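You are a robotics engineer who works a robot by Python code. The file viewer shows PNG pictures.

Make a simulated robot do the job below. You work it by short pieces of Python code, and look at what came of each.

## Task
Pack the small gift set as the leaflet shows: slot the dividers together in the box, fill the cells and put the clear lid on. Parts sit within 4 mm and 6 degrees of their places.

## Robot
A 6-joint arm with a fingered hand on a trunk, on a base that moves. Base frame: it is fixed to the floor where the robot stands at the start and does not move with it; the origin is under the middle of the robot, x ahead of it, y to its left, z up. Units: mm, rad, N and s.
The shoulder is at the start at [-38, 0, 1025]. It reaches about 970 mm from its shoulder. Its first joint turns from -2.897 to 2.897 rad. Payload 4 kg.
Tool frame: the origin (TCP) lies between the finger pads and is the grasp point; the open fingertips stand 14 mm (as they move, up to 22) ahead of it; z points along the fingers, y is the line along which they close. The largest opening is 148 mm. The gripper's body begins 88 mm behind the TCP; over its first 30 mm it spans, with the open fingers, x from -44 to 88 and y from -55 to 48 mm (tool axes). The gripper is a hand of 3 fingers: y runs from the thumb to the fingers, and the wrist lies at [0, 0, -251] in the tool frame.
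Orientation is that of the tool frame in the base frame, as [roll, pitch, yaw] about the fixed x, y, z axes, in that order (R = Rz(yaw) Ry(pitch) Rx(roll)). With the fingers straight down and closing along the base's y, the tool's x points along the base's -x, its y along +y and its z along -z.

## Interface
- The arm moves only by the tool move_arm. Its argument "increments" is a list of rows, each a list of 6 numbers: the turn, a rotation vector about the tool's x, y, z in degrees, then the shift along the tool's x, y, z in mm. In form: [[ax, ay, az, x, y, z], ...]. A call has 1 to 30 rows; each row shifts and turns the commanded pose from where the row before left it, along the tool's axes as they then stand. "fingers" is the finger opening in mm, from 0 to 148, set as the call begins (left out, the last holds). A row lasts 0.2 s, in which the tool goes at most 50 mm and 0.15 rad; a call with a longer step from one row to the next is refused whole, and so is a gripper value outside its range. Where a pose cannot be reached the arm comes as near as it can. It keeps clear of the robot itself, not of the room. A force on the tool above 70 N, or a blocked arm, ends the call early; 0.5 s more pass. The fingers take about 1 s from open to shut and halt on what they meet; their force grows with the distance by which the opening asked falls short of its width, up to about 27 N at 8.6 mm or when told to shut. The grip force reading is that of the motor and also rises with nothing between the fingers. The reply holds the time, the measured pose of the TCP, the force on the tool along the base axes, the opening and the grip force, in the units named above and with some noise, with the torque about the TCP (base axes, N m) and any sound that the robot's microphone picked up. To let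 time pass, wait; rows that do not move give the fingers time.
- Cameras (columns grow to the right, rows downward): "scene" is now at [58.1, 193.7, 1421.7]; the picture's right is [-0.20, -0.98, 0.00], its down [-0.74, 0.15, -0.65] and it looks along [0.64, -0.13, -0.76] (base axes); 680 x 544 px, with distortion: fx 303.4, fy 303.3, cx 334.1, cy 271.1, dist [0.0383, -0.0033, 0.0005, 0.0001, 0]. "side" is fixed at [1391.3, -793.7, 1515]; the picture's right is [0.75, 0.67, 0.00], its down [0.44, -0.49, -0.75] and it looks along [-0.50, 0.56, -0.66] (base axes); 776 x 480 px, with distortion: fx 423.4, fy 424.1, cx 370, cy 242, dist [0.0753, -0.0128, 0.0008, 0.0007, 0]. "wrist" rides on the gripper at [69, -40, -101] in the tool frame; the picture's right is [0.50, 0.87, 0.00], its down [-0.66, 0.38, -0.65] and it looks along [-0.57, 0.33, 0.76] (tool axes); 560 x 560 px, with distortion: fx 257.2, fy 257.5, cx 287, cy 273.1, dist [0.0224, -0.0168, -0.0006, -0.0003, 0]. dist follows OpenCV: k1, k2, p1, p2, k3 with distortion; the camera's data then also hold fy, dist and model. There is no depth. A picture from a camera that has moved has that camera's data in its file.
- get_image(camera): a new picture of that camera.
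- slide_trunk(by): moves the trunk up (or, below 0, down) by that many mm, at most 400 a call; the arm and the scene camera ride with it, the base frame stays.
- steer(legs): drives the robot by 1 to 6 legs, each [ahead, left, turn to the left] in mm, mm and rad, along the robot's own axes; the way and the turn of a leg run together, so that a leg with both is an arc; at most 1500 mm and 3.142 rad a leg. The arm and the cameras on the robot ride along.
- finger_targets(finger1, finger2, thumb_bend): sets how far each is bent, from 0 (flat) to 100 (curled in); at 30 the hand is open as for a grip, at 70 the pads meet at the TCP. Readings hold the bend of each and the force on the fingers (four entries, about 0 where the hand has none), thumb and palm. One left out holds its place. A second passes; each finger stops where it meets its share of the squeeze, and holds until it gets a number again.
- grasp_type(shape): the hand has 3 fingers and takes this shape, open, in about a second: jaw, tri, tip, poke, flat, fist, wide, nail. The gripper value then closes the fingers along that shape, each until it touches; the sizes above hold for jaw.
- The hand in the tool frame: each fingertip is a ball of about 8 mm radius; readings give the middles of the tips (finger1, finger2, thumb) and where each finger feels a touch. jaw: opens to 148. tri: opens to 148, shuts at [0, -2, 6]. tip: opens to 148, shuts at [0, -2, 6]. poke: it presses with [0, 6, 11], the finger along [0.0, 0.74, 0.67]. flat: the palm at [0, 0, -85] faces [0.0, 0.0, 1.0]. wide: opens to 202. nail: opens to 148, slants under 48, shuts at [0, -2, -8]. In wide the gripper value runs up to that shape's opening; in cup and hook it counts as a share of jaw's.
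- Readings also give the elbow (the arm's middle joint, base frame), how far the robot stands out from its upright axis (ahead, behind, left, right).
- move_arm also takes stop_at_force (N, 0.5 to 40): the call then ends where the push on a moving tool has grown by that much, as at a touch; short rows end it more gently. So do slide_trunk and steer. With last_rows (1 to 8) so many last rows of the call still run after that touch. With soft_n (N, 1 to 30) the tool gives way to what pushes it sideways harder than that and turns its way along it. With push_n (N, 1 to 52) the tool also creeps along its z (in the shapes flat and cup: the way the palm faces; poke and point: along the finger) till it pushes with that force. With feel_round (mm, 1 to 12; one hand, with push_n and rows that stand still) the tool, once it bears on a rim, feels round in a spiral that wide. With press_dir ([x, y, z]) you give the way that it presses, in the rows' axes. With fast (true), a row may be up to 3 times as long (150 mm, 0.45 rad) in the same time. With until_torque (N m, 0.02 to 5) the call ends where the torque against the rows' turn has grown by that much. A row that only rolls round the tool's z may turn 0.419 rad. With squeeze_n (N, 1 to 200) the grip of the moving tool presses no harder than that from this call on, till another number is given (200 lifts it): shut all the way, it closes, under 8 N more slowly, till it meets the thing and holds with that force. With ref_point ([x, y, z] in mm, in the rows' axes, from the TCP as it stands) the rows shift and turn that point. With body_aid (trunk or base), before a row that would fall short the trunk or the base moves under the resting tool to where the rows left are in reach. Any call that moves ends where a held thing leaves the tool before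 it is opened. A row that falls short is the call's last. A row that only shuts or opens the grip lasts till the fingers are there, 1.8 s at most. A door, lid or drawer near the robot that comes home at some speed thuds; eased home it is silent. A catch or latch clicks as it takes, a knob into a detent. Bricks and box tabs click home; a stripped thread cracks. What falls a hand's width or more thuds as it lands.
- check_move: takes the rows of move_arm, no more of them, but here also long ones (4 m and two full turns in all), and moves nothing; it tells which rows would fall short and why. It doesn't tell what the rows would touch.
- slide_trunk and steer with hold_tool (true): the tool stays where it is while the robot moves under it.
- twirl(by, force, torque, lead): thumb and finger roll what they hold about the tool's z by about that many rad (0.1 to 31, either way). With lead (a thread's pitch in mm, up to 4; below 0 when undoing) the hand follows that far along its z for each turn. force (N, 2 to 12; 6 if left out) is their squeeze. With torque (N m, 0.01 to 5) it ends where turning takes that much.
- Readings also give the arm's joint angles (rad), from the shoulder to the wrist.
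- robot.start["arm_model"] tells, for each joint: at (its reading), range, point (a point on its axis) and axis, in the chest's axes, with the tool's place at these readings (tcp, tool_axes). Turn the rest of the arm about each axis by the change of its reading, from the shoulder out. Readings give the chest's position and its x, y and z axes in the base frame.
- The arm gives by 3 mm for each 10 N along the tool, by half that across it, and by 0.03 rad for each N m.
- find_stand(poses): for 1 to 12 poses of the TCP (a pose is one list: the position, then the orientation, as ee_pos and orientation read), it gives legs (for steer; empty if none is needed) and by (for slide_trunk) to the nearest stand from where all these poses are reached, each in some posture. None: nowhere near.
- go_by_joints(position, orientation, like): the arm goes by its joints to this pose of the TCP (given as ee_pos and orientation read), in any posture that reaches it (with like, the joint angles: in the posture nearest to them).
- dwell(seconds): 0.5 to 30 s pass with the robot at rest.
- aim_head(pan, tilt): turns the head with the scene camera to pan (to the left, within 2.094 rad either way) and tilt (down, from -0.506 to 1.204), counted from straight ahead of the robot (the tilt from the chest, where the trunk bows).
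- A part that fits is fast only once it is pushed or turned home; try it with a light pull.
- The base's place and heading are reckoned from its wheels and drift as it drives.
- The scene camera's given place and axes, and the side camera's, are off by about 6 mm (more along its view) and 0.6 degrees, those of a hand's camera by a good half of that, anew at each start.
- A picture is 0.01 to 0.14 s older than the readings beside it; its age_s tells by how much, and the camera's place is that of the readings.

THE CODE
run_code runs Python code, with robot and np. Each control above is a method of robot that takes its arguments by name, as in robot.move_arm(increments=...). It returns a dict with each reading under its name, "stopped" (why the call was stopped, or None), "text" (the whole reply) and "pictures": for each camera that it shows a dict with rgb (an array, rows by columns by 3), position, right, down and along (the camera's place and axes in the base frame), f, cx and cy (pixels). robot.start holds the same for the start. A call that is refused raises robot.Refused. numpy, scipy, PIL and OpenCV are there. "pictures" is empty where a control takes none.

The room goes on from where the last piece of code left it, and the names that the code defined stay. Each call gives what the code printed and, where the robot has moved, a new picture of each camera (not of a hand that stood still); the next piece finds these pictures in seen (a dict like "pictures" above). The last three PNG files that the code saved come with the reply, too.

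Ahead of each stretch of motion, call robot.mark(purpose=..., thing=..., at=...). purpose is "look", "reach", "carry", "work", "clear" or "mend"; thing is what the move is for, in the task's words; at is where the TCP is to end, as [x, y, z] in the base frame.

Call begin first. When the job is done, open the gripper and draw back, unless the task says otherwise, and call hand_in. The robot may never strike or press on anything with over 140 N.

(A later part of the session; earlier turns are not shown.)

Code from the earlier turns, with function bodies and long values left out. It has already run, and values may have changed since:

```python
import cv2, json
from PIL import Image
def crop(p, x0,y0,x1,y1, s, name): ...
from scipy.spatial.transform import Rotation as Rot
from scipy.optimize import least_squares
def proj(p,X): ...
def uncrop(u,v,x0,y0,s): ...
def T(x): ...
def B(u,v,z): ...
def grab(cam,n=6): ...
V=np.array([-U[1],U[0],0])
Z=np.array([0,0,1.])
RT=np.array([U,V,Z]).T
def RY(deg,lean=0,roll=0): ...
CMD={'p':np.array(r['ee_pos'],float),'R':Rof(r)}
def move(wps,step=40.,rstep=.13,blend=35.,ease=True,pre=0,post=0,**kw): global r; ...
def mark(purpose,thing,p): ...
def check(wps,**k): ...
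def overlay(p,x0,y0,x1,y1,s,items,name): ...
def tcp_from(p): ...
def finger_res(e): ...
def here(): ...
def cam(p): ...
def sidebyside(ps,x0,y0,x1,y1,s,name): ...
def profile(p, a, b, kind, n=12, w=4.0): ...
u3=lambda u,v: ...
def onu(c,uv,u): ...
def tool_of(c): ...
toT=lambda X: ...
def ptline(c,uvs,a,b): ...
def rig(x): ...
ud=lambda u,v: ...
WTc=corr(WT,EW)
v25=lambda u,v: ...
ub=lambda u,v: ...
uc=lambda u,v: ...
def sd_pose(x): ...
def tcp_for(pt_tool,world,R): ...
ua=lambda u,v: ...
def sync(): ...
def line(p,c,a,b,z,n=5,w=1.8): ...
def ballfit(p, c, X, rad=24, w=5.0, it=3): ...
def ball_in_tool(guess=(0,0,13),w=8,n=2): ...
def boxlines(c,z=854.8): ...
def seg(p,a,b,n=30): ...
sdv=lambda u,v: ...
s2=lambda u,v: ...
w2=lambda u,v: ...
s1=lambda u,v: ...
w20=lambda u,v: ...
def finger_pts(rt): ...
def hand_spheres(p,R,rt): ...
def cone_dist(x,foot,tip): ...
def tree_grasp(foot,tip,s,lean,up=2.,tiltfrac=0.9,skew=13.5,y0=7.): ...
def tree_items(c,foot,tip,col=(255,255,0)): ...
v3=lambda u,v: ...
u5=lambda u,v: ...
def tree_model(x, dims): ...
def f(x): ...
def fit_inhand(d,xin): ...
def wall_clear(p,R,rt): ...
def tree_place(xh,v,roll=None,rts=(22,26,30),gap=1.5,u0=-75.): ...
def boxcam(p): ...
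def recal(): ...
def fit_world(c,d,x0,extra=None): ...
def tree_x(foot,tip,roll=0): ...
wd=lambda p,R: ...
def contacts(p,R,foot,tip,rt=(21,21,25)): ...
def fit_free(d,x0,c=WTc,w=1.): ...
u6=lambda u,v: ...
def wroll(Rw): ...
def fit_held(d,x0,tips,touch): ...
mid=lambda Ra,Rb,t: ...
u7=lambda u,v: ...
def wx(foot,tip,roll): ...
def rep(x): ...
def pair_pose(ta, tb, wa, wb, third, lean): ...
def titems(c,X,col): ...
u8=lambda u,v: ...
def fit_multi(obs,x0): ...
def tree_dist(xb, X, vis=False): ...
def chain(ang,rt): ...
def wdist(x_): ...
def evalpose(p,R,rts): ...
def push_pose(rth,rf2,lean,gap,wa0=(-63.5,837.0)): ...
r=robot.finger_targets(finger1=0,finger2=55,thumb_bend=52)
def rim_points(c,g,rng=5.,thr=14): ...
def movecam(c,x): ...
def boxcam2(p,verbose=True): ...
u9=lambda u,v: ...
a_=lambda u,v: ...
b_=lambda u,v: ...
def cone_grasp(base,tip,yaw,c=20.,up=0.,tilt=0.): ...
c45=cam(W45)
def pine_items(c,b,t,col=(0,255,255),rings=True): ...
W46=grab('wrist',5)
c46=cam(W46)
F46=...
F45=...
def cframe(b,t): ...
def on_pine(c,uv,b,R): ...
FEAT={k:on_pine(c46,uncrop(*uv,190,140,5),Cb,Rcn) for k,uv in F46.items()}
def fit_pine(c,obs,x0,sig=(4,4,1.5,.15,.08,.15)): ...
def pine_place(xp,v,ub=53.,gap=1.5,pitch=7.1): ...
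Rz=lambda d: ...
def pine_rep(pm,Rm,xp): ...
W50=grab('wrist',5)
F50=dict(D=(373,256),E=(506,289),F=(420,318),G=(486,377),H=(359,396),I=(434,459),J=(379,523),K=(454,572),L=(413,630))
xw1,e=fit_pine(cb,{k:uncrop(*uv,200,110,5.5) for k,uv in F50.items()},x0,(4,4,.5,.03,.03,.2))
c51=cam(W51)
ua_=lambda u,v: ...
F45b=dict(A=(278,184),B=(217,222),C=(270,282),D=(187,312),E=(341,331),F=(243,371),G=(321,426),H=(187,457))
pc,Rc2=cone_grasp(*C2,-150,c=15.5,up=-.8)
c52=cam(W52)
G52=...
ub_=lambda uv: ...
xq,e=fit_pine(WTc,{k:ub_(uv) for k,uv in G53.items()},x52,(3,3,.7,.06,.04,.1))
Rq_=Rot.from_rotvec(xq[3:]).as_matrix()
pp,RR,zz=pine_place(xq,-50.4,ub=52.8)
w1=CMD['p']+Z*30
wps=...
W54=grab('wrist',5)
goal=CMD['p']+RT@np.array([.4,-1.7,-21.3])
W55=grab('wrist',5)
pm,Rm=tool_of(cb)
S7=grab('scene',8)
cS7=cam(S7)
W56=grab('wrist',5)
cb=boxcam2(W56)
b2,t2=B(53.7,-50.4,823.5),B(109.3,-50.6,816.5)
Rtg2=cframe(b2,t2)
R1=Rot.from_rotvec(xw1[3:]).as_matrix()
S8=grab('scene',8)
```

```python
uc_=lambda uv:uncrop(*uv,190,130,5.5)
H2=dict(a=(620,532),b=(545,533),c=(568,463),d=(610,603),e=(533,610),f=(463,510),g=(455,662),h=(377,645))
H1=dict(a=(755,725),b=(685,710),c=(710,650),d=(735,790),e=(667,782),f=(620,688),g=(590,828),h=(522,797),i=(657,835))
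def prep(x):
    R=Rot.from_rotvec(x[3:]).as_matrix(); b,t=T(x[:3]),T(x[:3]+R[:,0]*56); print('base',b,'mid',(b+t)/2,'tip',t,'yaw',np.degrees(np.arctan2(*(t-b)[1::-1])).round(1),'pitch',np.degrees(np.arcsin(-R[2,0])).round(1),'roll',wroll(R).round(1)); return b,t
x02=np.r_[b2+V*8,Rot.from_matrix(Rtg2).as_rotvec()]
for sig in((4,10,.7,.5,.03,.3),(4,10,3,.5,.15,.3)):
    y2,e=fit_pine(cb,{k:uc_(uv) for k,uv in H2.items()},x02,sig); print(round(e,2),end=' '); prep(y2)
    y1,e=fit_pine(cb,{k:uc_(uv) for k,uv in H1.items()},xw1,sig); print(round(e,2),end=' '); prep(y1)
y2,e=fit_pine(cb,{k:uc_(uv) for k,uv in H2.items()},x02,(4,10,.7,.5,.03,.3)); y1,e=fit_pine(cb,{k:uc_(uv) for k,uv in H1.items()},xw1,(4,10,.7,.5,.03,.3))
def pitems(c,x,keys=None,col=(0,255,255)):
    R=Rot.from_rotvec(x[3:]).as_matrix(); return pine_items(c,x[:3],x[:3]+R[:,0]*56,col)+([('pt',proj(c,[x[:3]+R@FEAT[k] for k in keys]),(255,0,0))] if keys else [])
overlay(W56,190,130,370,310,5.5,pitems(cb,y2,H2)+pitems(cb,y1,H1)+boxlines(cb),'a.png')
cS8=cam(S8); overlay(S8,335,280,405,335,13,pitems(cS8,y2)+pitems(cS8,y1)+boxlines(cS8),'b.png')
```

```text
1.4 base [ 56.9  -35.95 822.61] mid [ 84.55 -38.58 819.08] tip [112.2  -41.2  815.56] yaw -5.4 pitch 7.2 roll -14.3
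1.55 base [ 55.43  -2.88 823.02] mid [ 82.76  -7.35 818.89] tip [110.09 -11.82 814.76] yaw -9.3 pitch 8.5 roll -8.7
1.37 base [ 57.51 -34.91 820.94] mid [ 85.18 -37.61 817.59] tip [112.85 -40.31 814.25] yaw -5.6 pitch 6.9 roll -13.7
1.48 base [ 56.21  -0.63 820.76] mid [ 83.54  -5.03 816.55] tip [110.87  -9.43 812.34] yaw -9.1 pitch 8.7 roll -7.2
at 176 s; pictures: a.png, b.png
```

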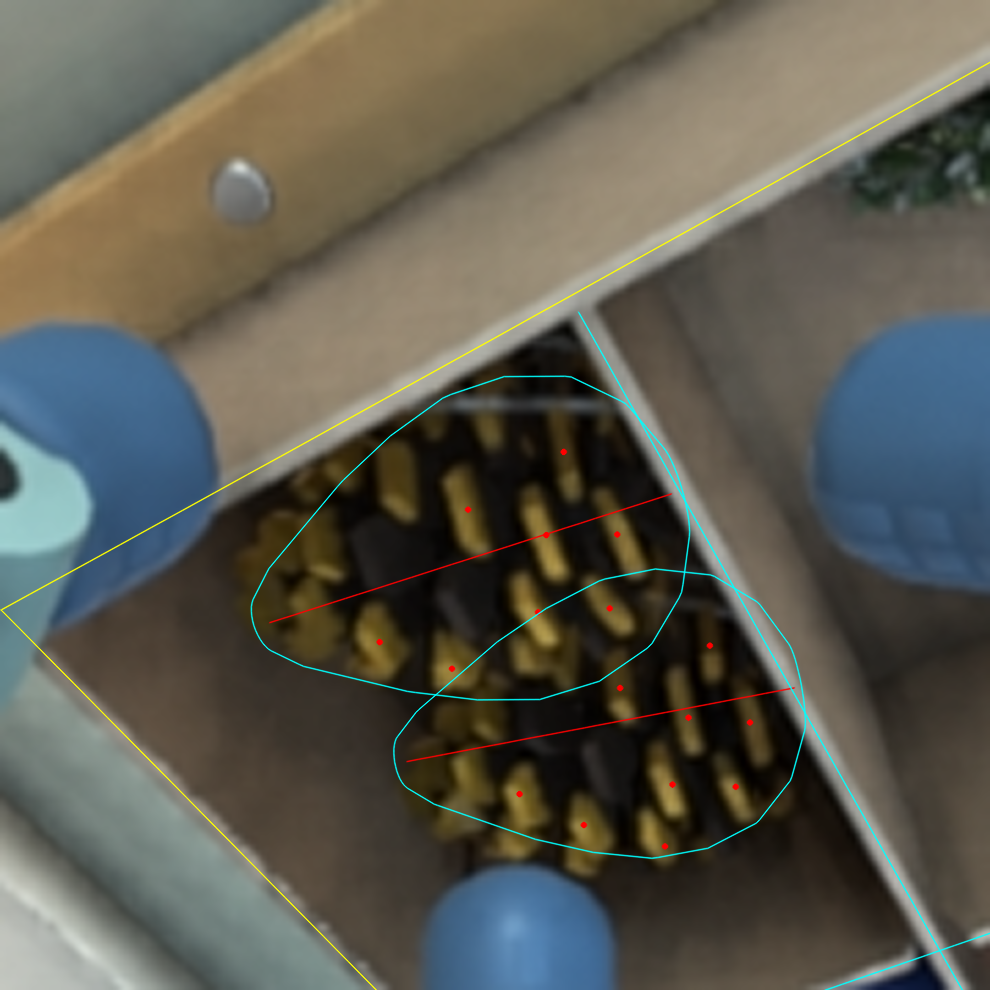

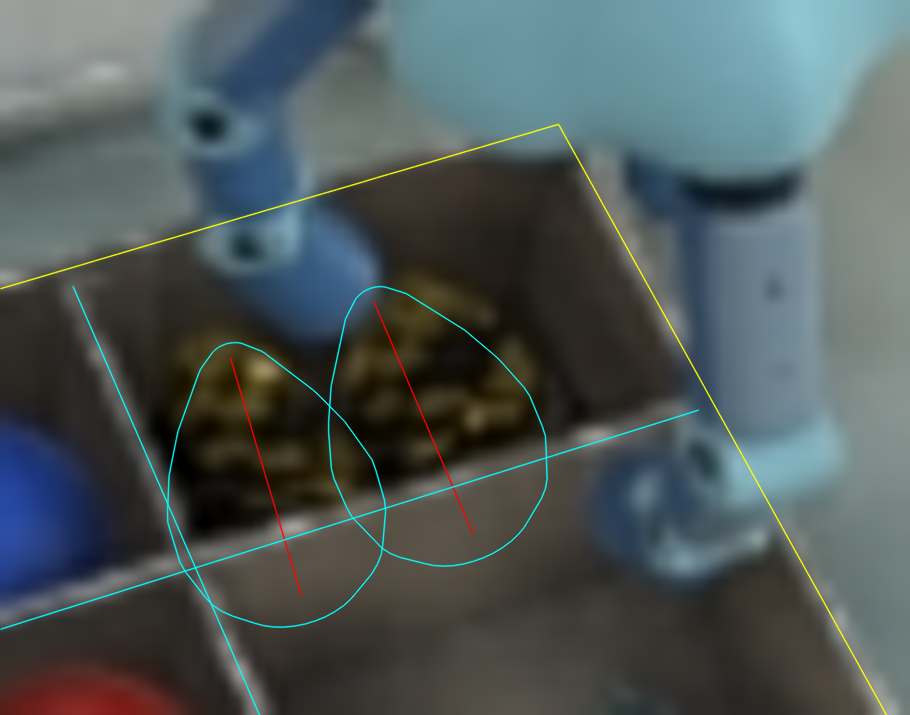

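```python
TH=np.array([0,-82,5.8])
def Rthumb(yaw=0,tilt=19):
    return RY(yaw)@Rot.from_rotvec([-np.radians(tilt),0,0]).as_matrix()
Rth=Rthumb(); pth=lambda w,R=None:B(*w)-(Rth if R is None else R)@TH
p_=pth((75,-19,872)); print(T(p_),[T(p_+Rth@chain(a,82)[0][0]) for a in (30,150,-90)],'cam',T(p_+Rth@np.array([69,-40,-101])),'wrist',T(p_+Rth@np.array([0,0,-251])))
for w in ((66,-22,826),(99,-24,822),(78,-28,830)):
    q=pth(w); print(w,[round(float(min(wdist(T(q+Rth@x))-rad for x,rad in chain(a,82))),1) for a in (30,150,-90)])
wps=[(CMD['p']+Z*34+V*25,mid(RR,Rth,.3)),(p_,Rth)]
t=check([(CMD['p']+Z*14,RR)]+wps); print(t)
```

```text
[ 75.    56.64 904.18] [array([  3.99,  97.3 , 912.04]), array([146.01,  97.3 , 912.04]), array([ 75., -19., 872.])] cam [  6.   -14.06 986.66] wrist [  75.    -25.07 1141.51]
(66, -22, 826) [12.1, 23.1, 4.7]
(99, -24, 822) [8.5, 49.3, 2.5]
(78, -28, 830) [10.3, 31.7, 16.7]
every row is in reach
fingertips at the last pose, as now bent (base frame): [[720.0, 28.0, 905.0], [778.0, 54.0, 905.0], [770.0, -6.0, 887.0]]
at 176 s; pictures: scene, wrist, side
```

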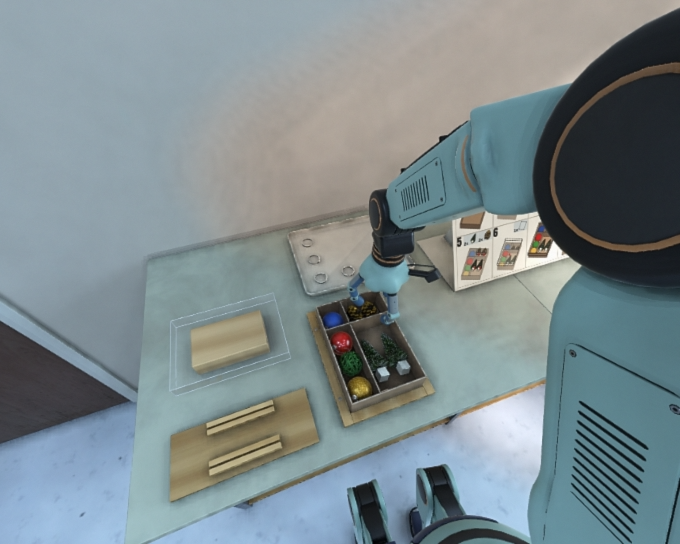

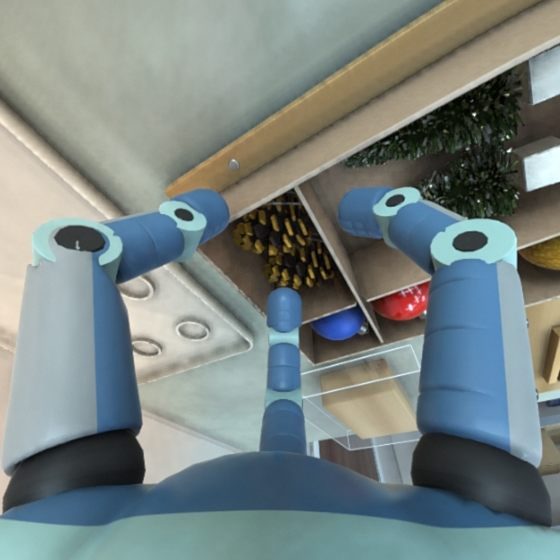

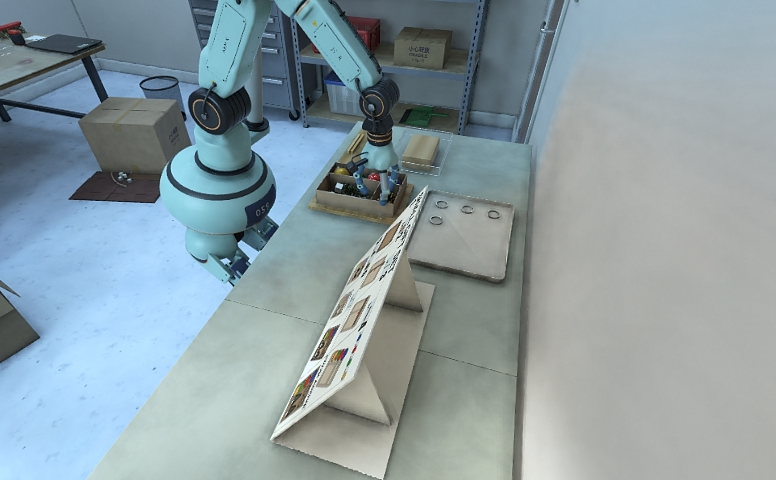

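```python
mark('mend','pine cones',pth((70,-22,830)))
move([(CMD['p']+Z*15,RR)],step=15,ease=False)
move(wps,step=25,blend=20,fingers=148,post=1)
W57=grab('wrist',8); cb=boxcam2(W57); pm,Rm=tool_of(cb); print(T(pm+Rm@TH))
overlay(W57,60,120,300,360,4.5,pitems(cb,y2,'ABCDEFGHIJKL')+pitems(cb,xw1,'ABCDEFGHIJKL')+boxlines(cb),'a.png')
```

```text
t 176.2 tcp [ 68.61 -53.13 886.7 ] err [-0.06 -0.33  0.18] rot err [0.36, -0.06, -0.39] F [-0.12 -0.5  -0.2 ] M [0.02, 0.02, 0.03] w 59.1 grip 0.0 [0.1, 0.0, 0.0, 0.0, 0.1, 0.0] tips [[31.5, 17.4, 5.9], [-32.5, 18.2, 6.4], [-0.2, -35.9, 6.3]] j [-0.052, 0.215, 0.0, 1.963, 0.019, 0.77, -2.196] stopped None
   > joints allow a turn about the tool's z of: [5.061, -0.698]
t 177.9 tcp [ 76.52  57.47 904.9 ] err [1.52 0.83 0.72] rot err [0.29, 0.11, -0.41] F [-0.11  0.71 -0.6 ] M [-0.01, -0.0, 0.01] w 147.7 grip 0.1 [0.0, 0.0, 0.1, 0.1, 0.0, 0.1] tips [[71.0, 41.2, 5.8], [-71.3, 41.1, 5.5], [-0.1, -81.6, 6.3]] j [-0.129, 0.227, 0.0, 1.929, 0.424, 0.848, -1.862] stopped None
   > joints allow a turn about the tool's z of: [4.887, -1.047]
cam shift [-0.95  1.24  0.6 ] rot [-0.56  0.11  0.1 ] {1: (26, 0.14), 2: (22, 0.07), 4: (18, -0.03), 5: (31, 0.04)}
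[ 75.87 -17.67 872.33]
at 178 s; pictures: scene, wrist, side, a.png
```

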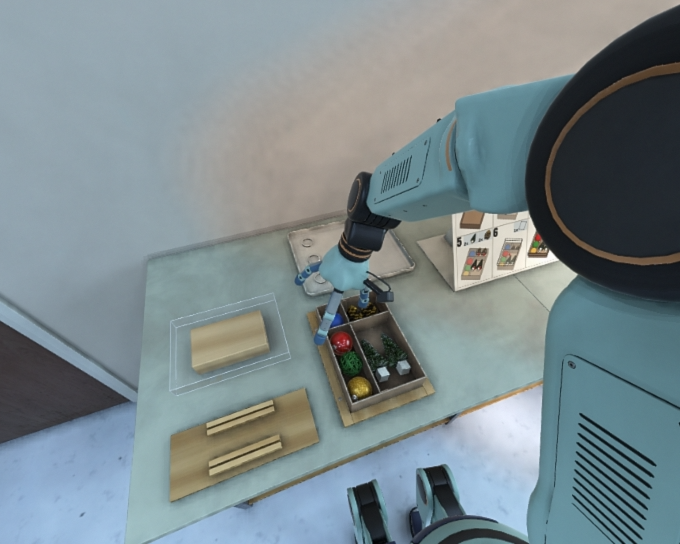

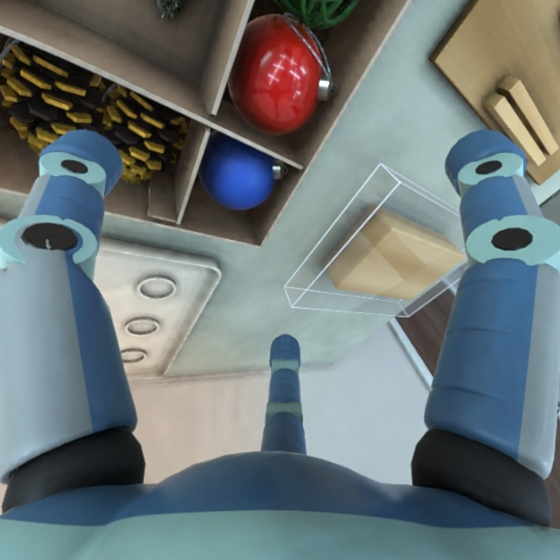

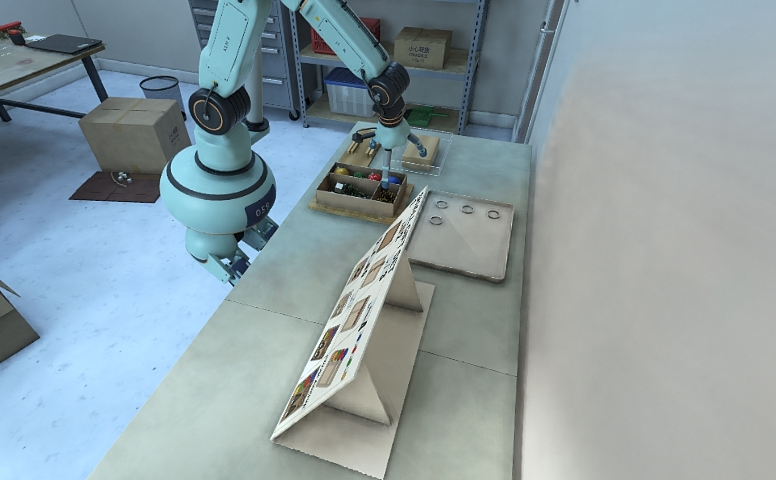

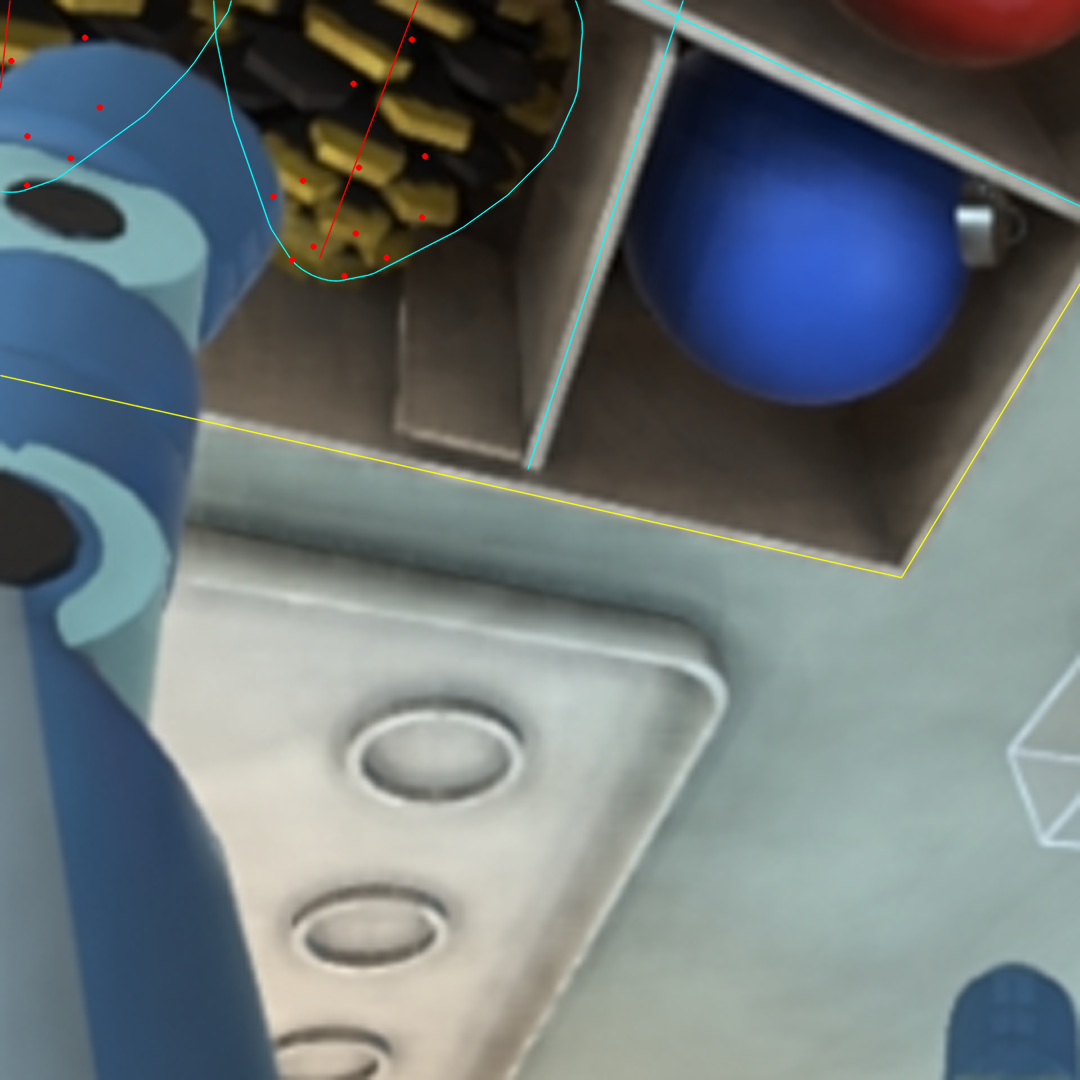

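```python
def virt(p,c,target,f=1700,n=(1000,800),gain=1.5):
    al=B(*target)-c['position']; al/=np.linalg.norm(al); rt=-V-(-V@al)*al; rt/=np.linalg.norm(rt); dn=np.cross(al,rt)
    v=dict(c); v.update(right=rt,down=dn,along=al,f=f,fy=f,cx=n[0]/2,cy=n[1]/2,dist=[0,0,0,0,0])
    if 'fx' in v: v['fx']=f
    xx,yy=np.meshgrid(np.arange(n[0]),np.arange(n[1])); D=al+((xx-n[0]/2)/f)[...,None]*rt+((yy-n[1]/2)/f)[...,None]*dn
    uv=proj(c,(c['position']+D*100).reshape(-1,3)).reshape(n[1],n[0],2).astype(np.float32)
    im_=cv2.remap(p['rgb'],uv[...,0],uv[...,1],cv2.INTER_CUBIC); v['rgb']=np.clip(255*(im_/255.)**(1/gain),0,255).astype(np.uint8); return v
V57=virt(W57,cb,(82,-24,828))
overlay(V57,0,0,1000,800,1,pitems(V57,y2,'ABCDEFGHIJKL')+pitems(V57,xw1,'ABCDEFGHIJKL')+boxlines(V57),'a.png')
Image.fromarray(V57['rgb']).save('b.png')
V46=virt(W46,c46,(223,-118.3,822),f=1300,n=(600,800)); 
x46=np.r_[B(251,-119.4,825),Rot.from_matrix(cframe(B(251,-119.4,825),B(195,-117.2,818))).as_rotvec()]
overlay(V46,0,0,600,800,1,pitems(V46,x46,'ABCDEFGHIJKL'),'c.png')
```

```text
at 178 s; pictures: a.png, b.png, c.png
```

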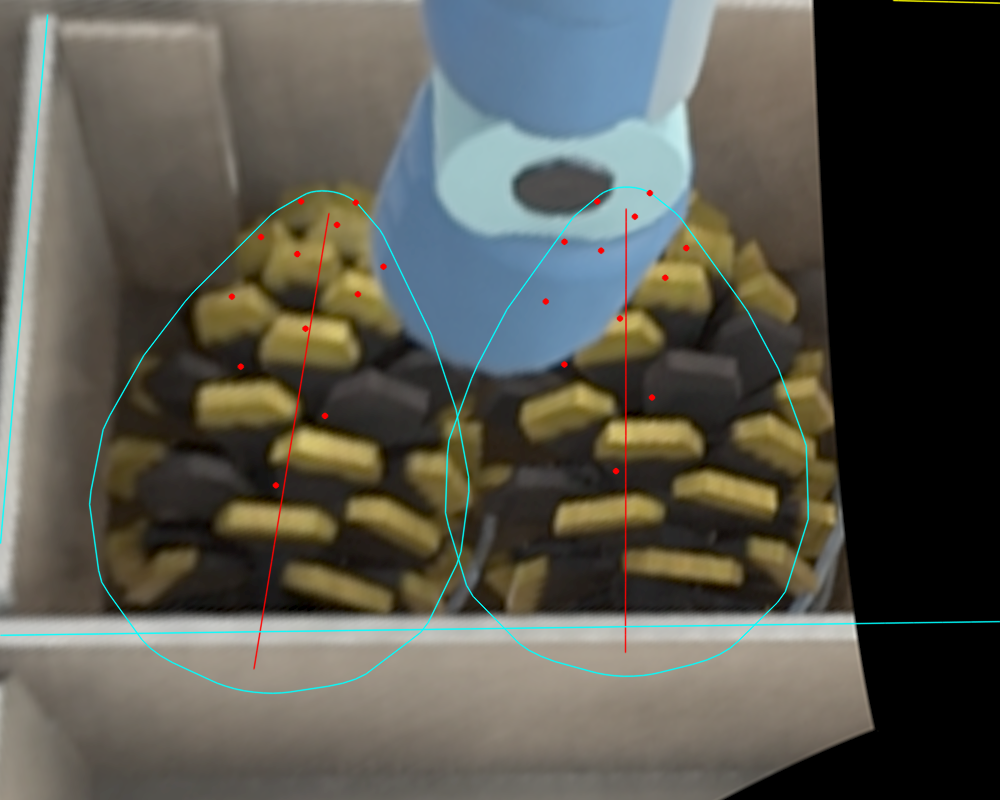

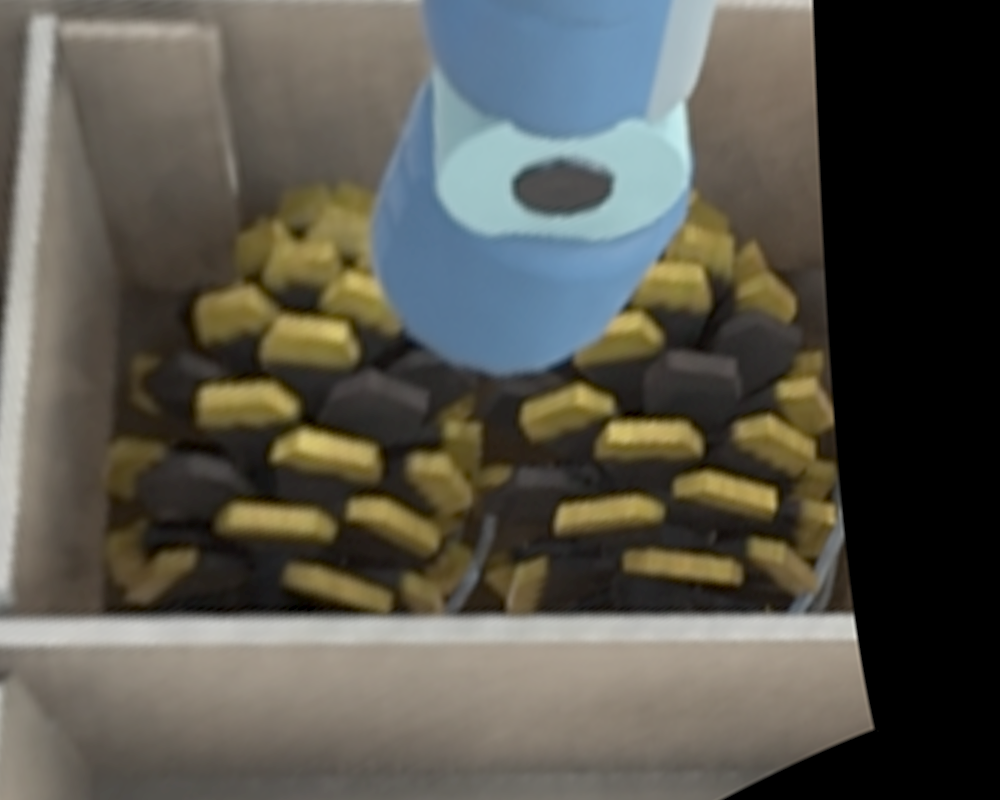

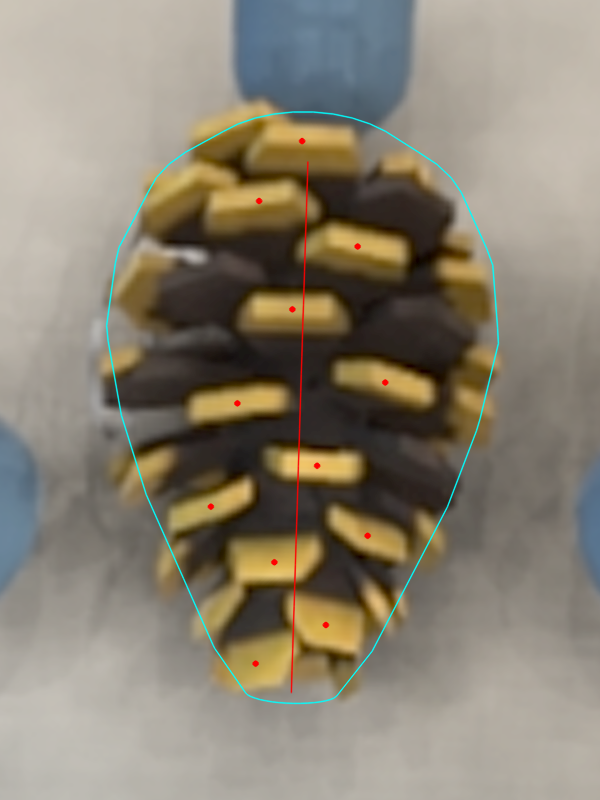

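```python
AL=dict(e='K',d='L',i='J',g='I',h='G')
def ob(D,fn): return {AL.get(k,k):np.array(fn(uv),float) for k,uv in D.items() if AL.get(k,k) in 'ABCDEFGHIJKLabcf'}
G51=dict(a=(521,492),b=(438,493),c=(464,412),d=(512,580),e=(432,580),f=(365,470),g=(352,652),h=(278,635),i=(445,668))
K1=dict(F=(303,263),G=(360,297),H=(233,312),I=(310,340),J=(245,403),K=(328,453),L=(277,522),b=(393,525),a=(335,587),f=(437,480))
K2=dict(G=(672,283),I=(622,335),J=(567,408),K=(650,440),L=(608,515),b=(726,493),a=(683,567),f=(775,443),c=(778,565))
cb50=boxcam2(W50,False); cb56=boxcam2(W56,False)
VIEWS=[('t1',c45,'45',ob(F45,lambda uv:uncrop(*uv,190,110,5)),.5),('t1',c46,'46',ob(F46,lambda uv:uncrop(*uv,190,140,5)),.6),
 ('t2',c45,'45',ob(F45b,lambda uv:uncrop(*uv,130,110,6)),.6),('t2',c51,'51',ob(G51,lambda uv:uncrop(*uv,200,110,5.5)),.7),('t2',c52,'52',ob(G52,ub_),.9),
 ('b0',cb50,'50',ob(F50,lambda uv:uncrop(*uv,200,110,5.5)),.7),('b1',cb56,'56',ob(H1,uc_),.8),('b2',cb56,'56',ob(H2,uc_),.8),('b1',V57,'57',ob(K1,lambda uv:uv),5.),('b2',V57,'57',ob(K2,lambda uv:uv),5.)]
names=list('ABCDEFGHIJKLabcf'); poses=['t1','t2','b0','b1','b2']; camn=['45','46','51','52','50','56','57']
P0=dict(t1=(251,-119.4,825,177.75),t2=(249,-179,825,178),b0=(55.6,.6,823.3,-7.5),b1=(55.6,.6,823.3,-7.5),b2=(56,-38,823.3,-9))
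def restx(q,pitch=7.1,roll=0.):
    a=RT@np.array([np.cos(np.radians(q[3]))*np.cos(np.radians(pitch)),np.sin(np.radians(q[3]))*np.cos(np.radians(pitch)),-np.sin(np.radians(pitch))])
    return B(*q[:3]),cframe(np.zeros(3),a)@Rot.from_rotvec([np.radians(roll),0,0]).as_matrix()
F0=np.array([FEAT[k] for k in names])
def unpack(x):
    F=x[:48].reshape(16,3); Pq=x[48:78].reshape(5,6); C=x[78:].reshape(7,3); return F,Pq,C
def bres(x):
    F,Pq,C=unpack(x); o=[]
    for pn,c,cn,D,sg in VIEWS:
        q=Pq[poses.index(pn)]; b,R=restx(q[:4],7.1+q[4],q[5]); ks=list(D); X_=b+F[[names.index(k) for k in ks]]@R.T-C[camn.index(cn)]
        o.append(((proj(c,X_)-np.array([D[k] for k in ks]))/sg).ravel())
    o.append((C/np.array([1,1,1,1,.5,.8,.6])[:,None]).ravel()); o.append(((F-F0)/6).ravel())
    o.append((Pq[0,:4]-P0['t1'])/[.3,.3,.3,.1]); o.append(Pq[0,4:]/.05); o.append(Pq[1:,4]/.7); o.append(Pq[1:,5]/2.); o.append((Pq[1:,2]-[825,823.3,823.3,823.3])/.7)
    return np.concatenate(o)
x_=np.r_[F0.ravel(),np.ravel([list(P0[k])+[0,0] for k in poses]),np.zeros(21)]
s_=least_squares(bres,x_,loss='soft_l1'); F,Pq,C=unpack(s_.x); print('rms',np.sqrt(np.mean(s_.fun**2)))
for k,q in zip(poses,Pq): print(k,q)
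print(C)
for k,f_ in zip(names,F): print(k,f_,round(np.hypot(*f_[1:]),1),round(np.degrees(np.arctan2(f_[1],f_[2]))))
```

```text
rms 0.6703673794543754
t1 [ 251.   -119.42  825.05  177.75   -0.     -0.  ]
t2 [ 249.33 -179.47  825.22  177.78    0.01    3.71]
b0 [ 55.46  -0.04 822.97  -7.24   0.09   0.32]
b1 [ 54.81   0.01 823.09  -7.85   0.26   1.75]
b2 [ 55.42 -36.04 823.17  -6.49  -0.17 -14.32]
[[-0.38  0.39  0.24]
 [ 0.45 -0.35 -0.58]
 [ 0.29 -0.11 -0.14]
 [-0.5   0.25 -0.69]
 [-0.    0.    0.16]
 [-0.31  0.48  0.2 ]
 [ 0.17 -0.25  0.13]]
A [54.39 -2.46  3.53] 4.3 -35
B [51.56  3.15  5.5 ] 6.3 30
C [46.93 -1.33  8.1 ] 8.2 -9
D [44.58  6.48  8.71] 10.9 37
E [42.64 -6.83  8.88] 11.2 -38
F [40.17  1.82 12.7 ] 12.8 8
G [35.78 -4.93 14.89] 15.7 -18
H [32.83  7.54 13.89] 15.8 28
I [28.18 -0.5  17.4 ] 17.4 -2
J [20.75  4.9  15.95] 16.7 17
K [16.57 -3.75 15.88] 16.3 -13
L [ 9.16 -0.03 14.95] 14.9 0
a [ 5.24 -6.44 11.05] 12.8 -30
b [ 12.41 -10.65  11.88] 16.0 -42
c [  7.64 -15.26   6.84] 16.7 -66
f [ 19.53 -15.12   9.38] 17.8 -58
at 178 s; pictures: none, as the robot has not moved
```

```python
for k,f_ in zip(names,F): FEAT[k]=f_
def xof(q): b,R=restx(q[:4],7.1+q[4],q[5]); return np.r_[b,Rot.from_matrix(R).as_rotvec()]
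Y1=xof(Pq[3]); Y2=xof(Pq[4])
offT=CMD['p']+Rth@TH-(pm+Rm@TH); print('cmd - seen',RT.T@offT)
gt=lambda w:pth(w)+offT
mark('mend','second pine cone',gt((84,-53,843)))
move([(gt((85.5,-36,853)),Rth)],step=12,ease=False)
move([(gt((85.5,-36,842)),Rth)],step=1.2,ease=False,stop_at_force=1.5)
W58=grab('wrist',6); cb=boxcam2(W58); pm,Rm=tool_of(cb); print('thumb',T(pm+Rm@TH))
V58=virt(W58,cb,(82,-24,828),f=1400)
overlay(V58,0,0,1000,800,1,pitems(V58,Y2,names)+pitems(V58,Y1,names)+boxlines(V58),'a.png')
```

```text
cmd - seen [-0.87 -1.33 -0.33]
t 179.0 tcp [ 85.54  37.59 885.7 ] err [ 0.91 -0.72  0.85] rot err [0.4, -0.0, -0.24] F [ 0.33 -0.48  0.3 ] M [-0.0, 0.01, 0.0] w 147.7 grip 0.1 [0.0, 0.0, 0.0, 0.1, 0.0, 0.0] tips [[71.0, 41.2, 5.8], [-71.3, 41.1, 5.5], [-0.1, -81.6, 6.3]] j [-0.084, 0.278, 0.0, 1.911, 0.442, 0.834, -1.929] stopped None
   > joints allow a turn about the tool's z of: [4.887, -1.047]
t 181.4 tcp [ 83.9   37.13 877.6 ] err [-0.73 -1.18  3.75] rot err [0.29, -0.0, -0.29] F [-0.17 -0.14  0.4 ] M [-0.06, -0.01, 0.01] w 147.7 grip 0.2 [0.1, 0.0, 0.1, 0.0, 0.3, 0.1] tips [[71.0, 41.2, 5.8], [-71.3, 41.1, 5.5], [-0.1, -81.6, 6.3]] j [-0.086, 0.291, 0.0, 1.918, 0.447, 0.815, -1.937] stopped stopped in row 10: the force on the tool changed by as much as was asked; the commanded pose now lies on the row's line, as far along as the tool got
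   > touch: [-, -, [3.9, -89.2, 11.9]]
   > joints allow a turn about the tool's z of: [4.887, -1.047]
   > stopped in row 10: the force on the tool changed by as much as was asked; the commanded pose now lies on the row's line, as far along as the tool got
cam shift [-0.82  0.89  0.83] rot [-0.62  0.18  0.15] {1: (31, 0.03), 2: (24, 0.05), 4: (19, -0.07), 5: (35, 0.01)}
thumb [ 84.04 -37.23 845.4 ]
at 181 s; pictures: scene, wrist, side, a.png
```

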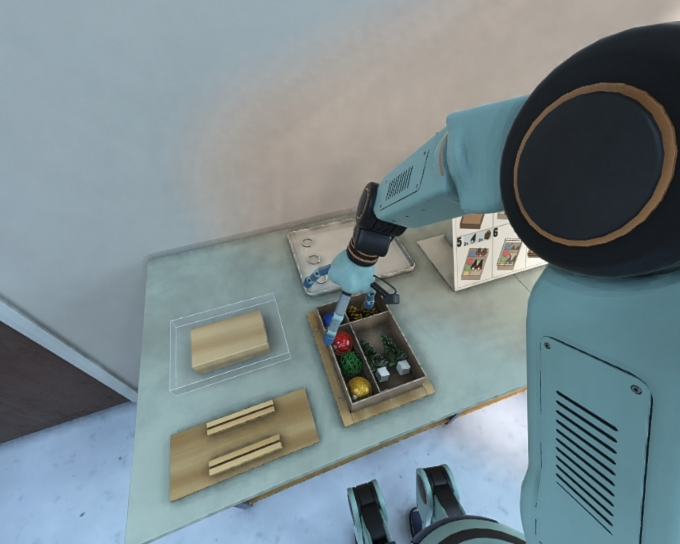

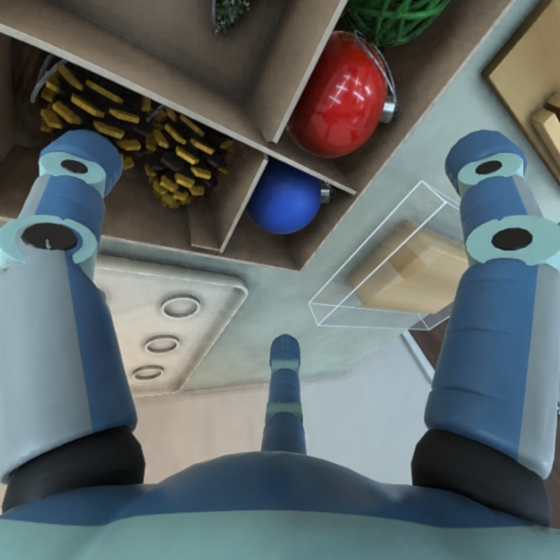

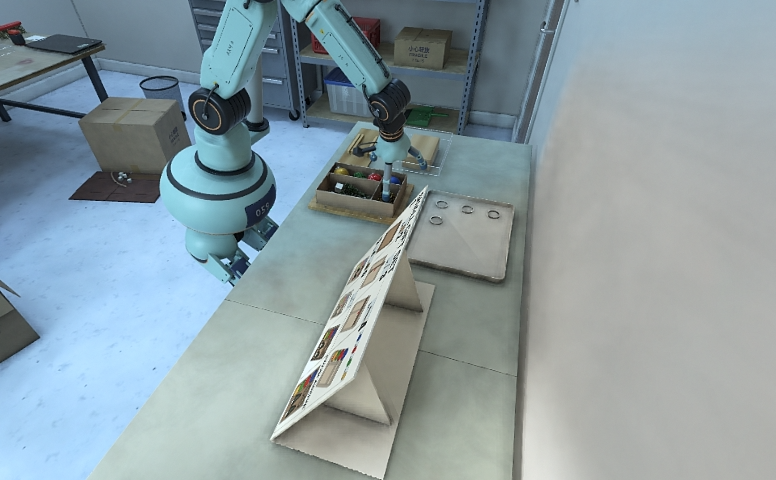

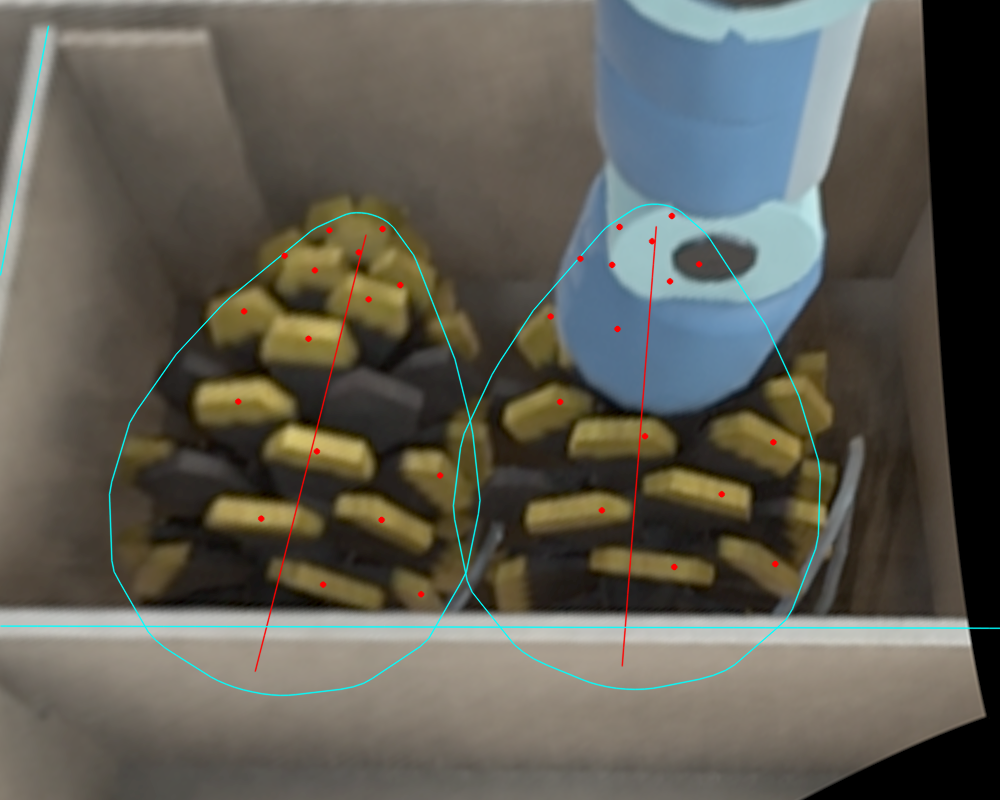

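```python
CMD['R']=Rth.copy(); recal()
g=CMD['p']+RT@np.array([-.5,-13,0])
move([(g,Rth)],step=1.8,ease=False,pre=1,push_n=1.5)
W59=grab('wrist',6); cb=boxcam2(W59); pm,Rm=tool_of(cb); print('thumb',T(pm+Rm@TH))
V59=virt(W59,cb,(82,-30,828),f=1400)
YT1=xof([53.7,-4.3,823.1,-.2,0,0]); YT2=xof([53.7,-50.4,823.1,-.2,0,0])
overlay(V59,0,0,1000,800,1,pitems(V59,YT2,None,(0,255,0))+pitems(V59,Y1,names)+boxlines(V59),'a.png')
```

```text
recal [ 1.    0.58 -0.8 ]
t 183.6 tcp [ 83.64  24.6  875.8 ] err [-0.76 -0.11 -1.  ] rot err [0.29, -0.0, -0.29] F [-0.09  0.04  0.6 ] M [-0.03, 0.0, 0.05] w 146.8 grip 0.0 [0.1, 0.1, 0.0, 0.1, 0.4, 0.0] tips [[71.0, 41.2, 5.8], [-71.3, 41.1, 5.5], [-0.1, -81.6, 6.3]] j [-0.058, 0.293, 0.0, 1.92, 0.45, 0.822, -1.967] stopped None
   > touch: [-, -, [2.9, -85.9, 12.4]]
   > joints allow a turn about the tool's z of: [4.887, -1.047]
cam shift [1.19 0.26 1.55] rot [-0.65  0.24  0.16] {1: (32, 0.07), 2: (20, 0.08), 4: (21, -0.05), 5: (39, -0.01)}
thumb [ 82.84 -49.8  843.93]
at 184 s; pictures: scene, wrist, side, a.png
```

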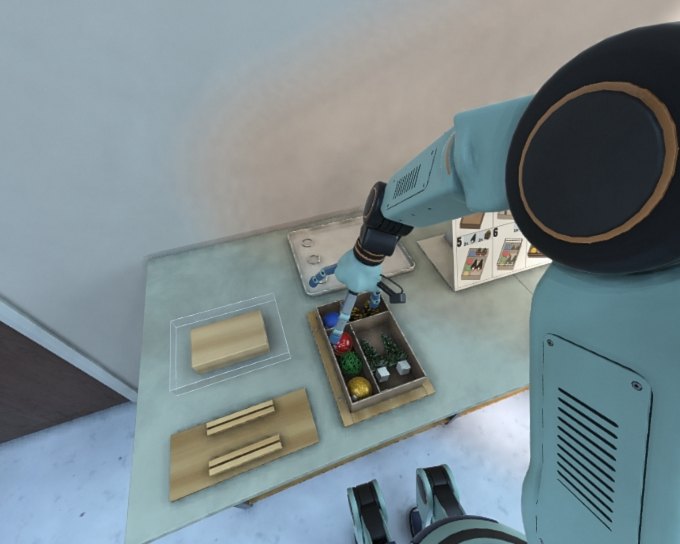

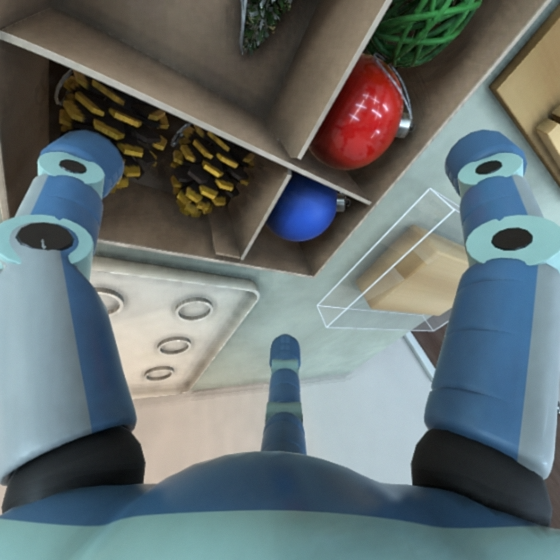

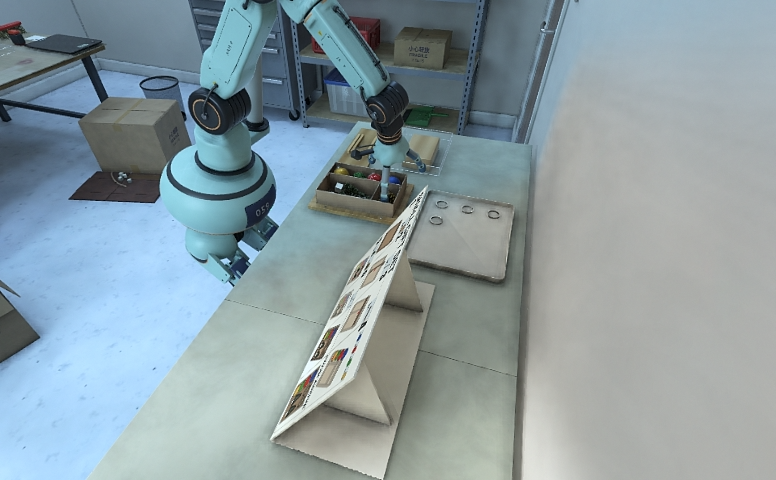

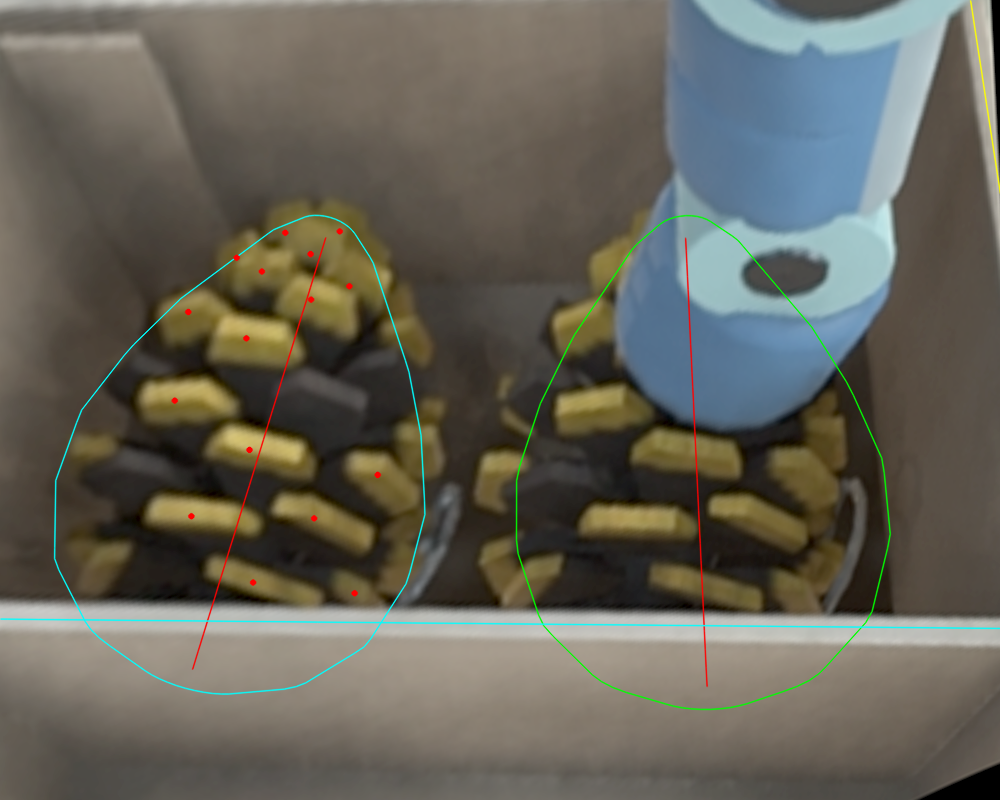

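```python
def fit_rest(obs,q0,sroll=20.,verbose=True):
    def f(q):
        b,R=restx(q[:4],7.1+q[4],q[5])
        return np.concatenate([((proj(c,b+np.array([FEAT[k] for k in D])@R.T)-np.array(list(D.values()),float))/sg).ravel() for c,D,sg in obs]+[[(q[2]-823.1)/.7,q[4]/1.5,(q[5]-q0[5])/sroll]])
    s=least_squares(f,np.array(q0,float),loss='soft_l1'); q=s.x; b,R=restx(q[:4],7.1+q[4],q[5])
    if verbose: print('rms',np.sqrt(np.mean(s.fun**2)).round(2),'base',T(b),'mid',T(b+R[:,0]*28),'yaw',q[3].round(1),'dpitch',q[4].round(1),'roll',q[5].round(1))
    return q
K2b=dict(J=(603,408),K=(687,452),L=(637,522),b=(758,520),a=(706,588),f=(805,478),c=(797,592),H=(583,326))
K1b=dict(F=(270,268),G=(320,300),H=(193,313),I=(255,340),J=(187,402),K=(260,451),L=(203,516),b=(324,521),a=(263,582),f=(383,477),c=(358,592))
q2=fit_rest([(V59,K2b,4.)],[55,-44,823,-3,0,0]); q1=fit_rest([(V59,K1b,4.)],Pq[3],sroll=2.)
overlay(V59,0,0,1000,800,1,pitems(V59,xof(q2),names)+pitems(V59,xof(q1),names)+boxlines(V59),'a.png')
```

```text
rms 0.58 base [ 53.97 -43.   823.02] mid [ 81.48 -46.09 818.78] yaw -6.4 dpitch 1.6 roll -2.1
rms 0.47 base [ 54.89  -0.63 822.85] mid [ 82.41  -4.34 819.33] yaw -7.7 dpitch 0.1 roll 3.0
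at 184 s; pictures: a.png
```

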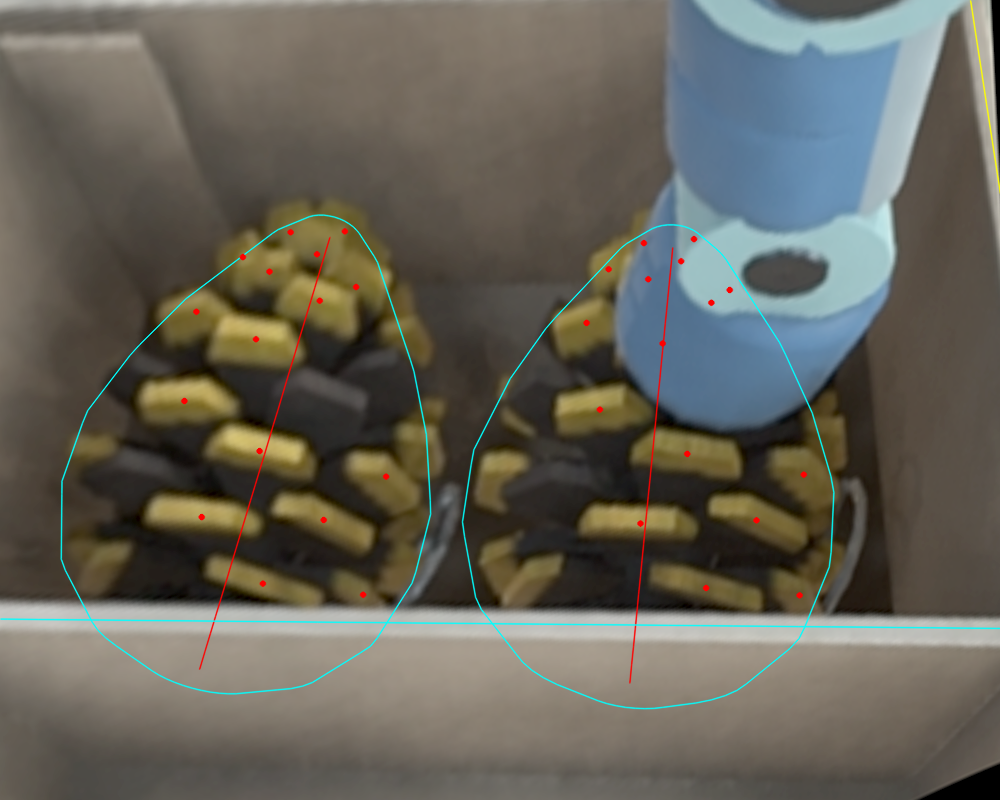

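```python
CMD['R']=Rth.copy(); recal()
tipc=CMD['p']+Rth@TH; Rn=Rz(9)@Rth
g=tipc+RT@np.array([0,-7.5,0])-Rn@TH
move([(g,Rn)],step=2.2,rstep=.03,ease=False,push_n=1.5)
W60=grab('wrist',6); cb=boxcam2(W60); pm,Rm=tool_of(cb); print('thumb',T(pm+Rm@TH))
V60=virt(W60,cb,(82,-30,828),f=1400)
overlay(V60,0,0,1000,800,1,pitems(V60,YT2,None,(0,255,0))+pitems(V60,xof(q1),names)+boxlines(V60),'a.png')
```

```text
recal [ 0.33  0.7  -0.66]
t 185.5 tcp [ 73.15  18.52 873.4 ] err [ 1.01  1.65 -1.74] rot err [-0.03, -0.18, -0.18] F [-1.12 -0.04  1.9 ] M [-0.16, 0.02, -0.01] w 147.3 grip 0.1 [0.0, 0.0, 0.0, 0.1, 2.2, 0.1] tips [[71.0, 41.2, 5.8], [-71.3, 41.1, 5.5], [-0.1, -81.6, 6.3]] j [-0.045, 0.298, 0.0, 1.918, 0.419, 0.862, -2.11] stopped None
   > touch: [-, -, [0.6, -83.2, 13.2]]
   > joints allow a turn about the tool's z of: [5.061, -0.873]
cam shift [0.75 0.61 2.16] rot [-0.81  0.36  0.12] {1: (29, 0.16), 2: (20, 0.13), 3: (8, -0.09), 4: (26, -0.03), 5: (40, 0.14)}
thumb [ 83.81 -56.15 842.27]
at 186 s; pictures: scene, wrist, side, a.png
```

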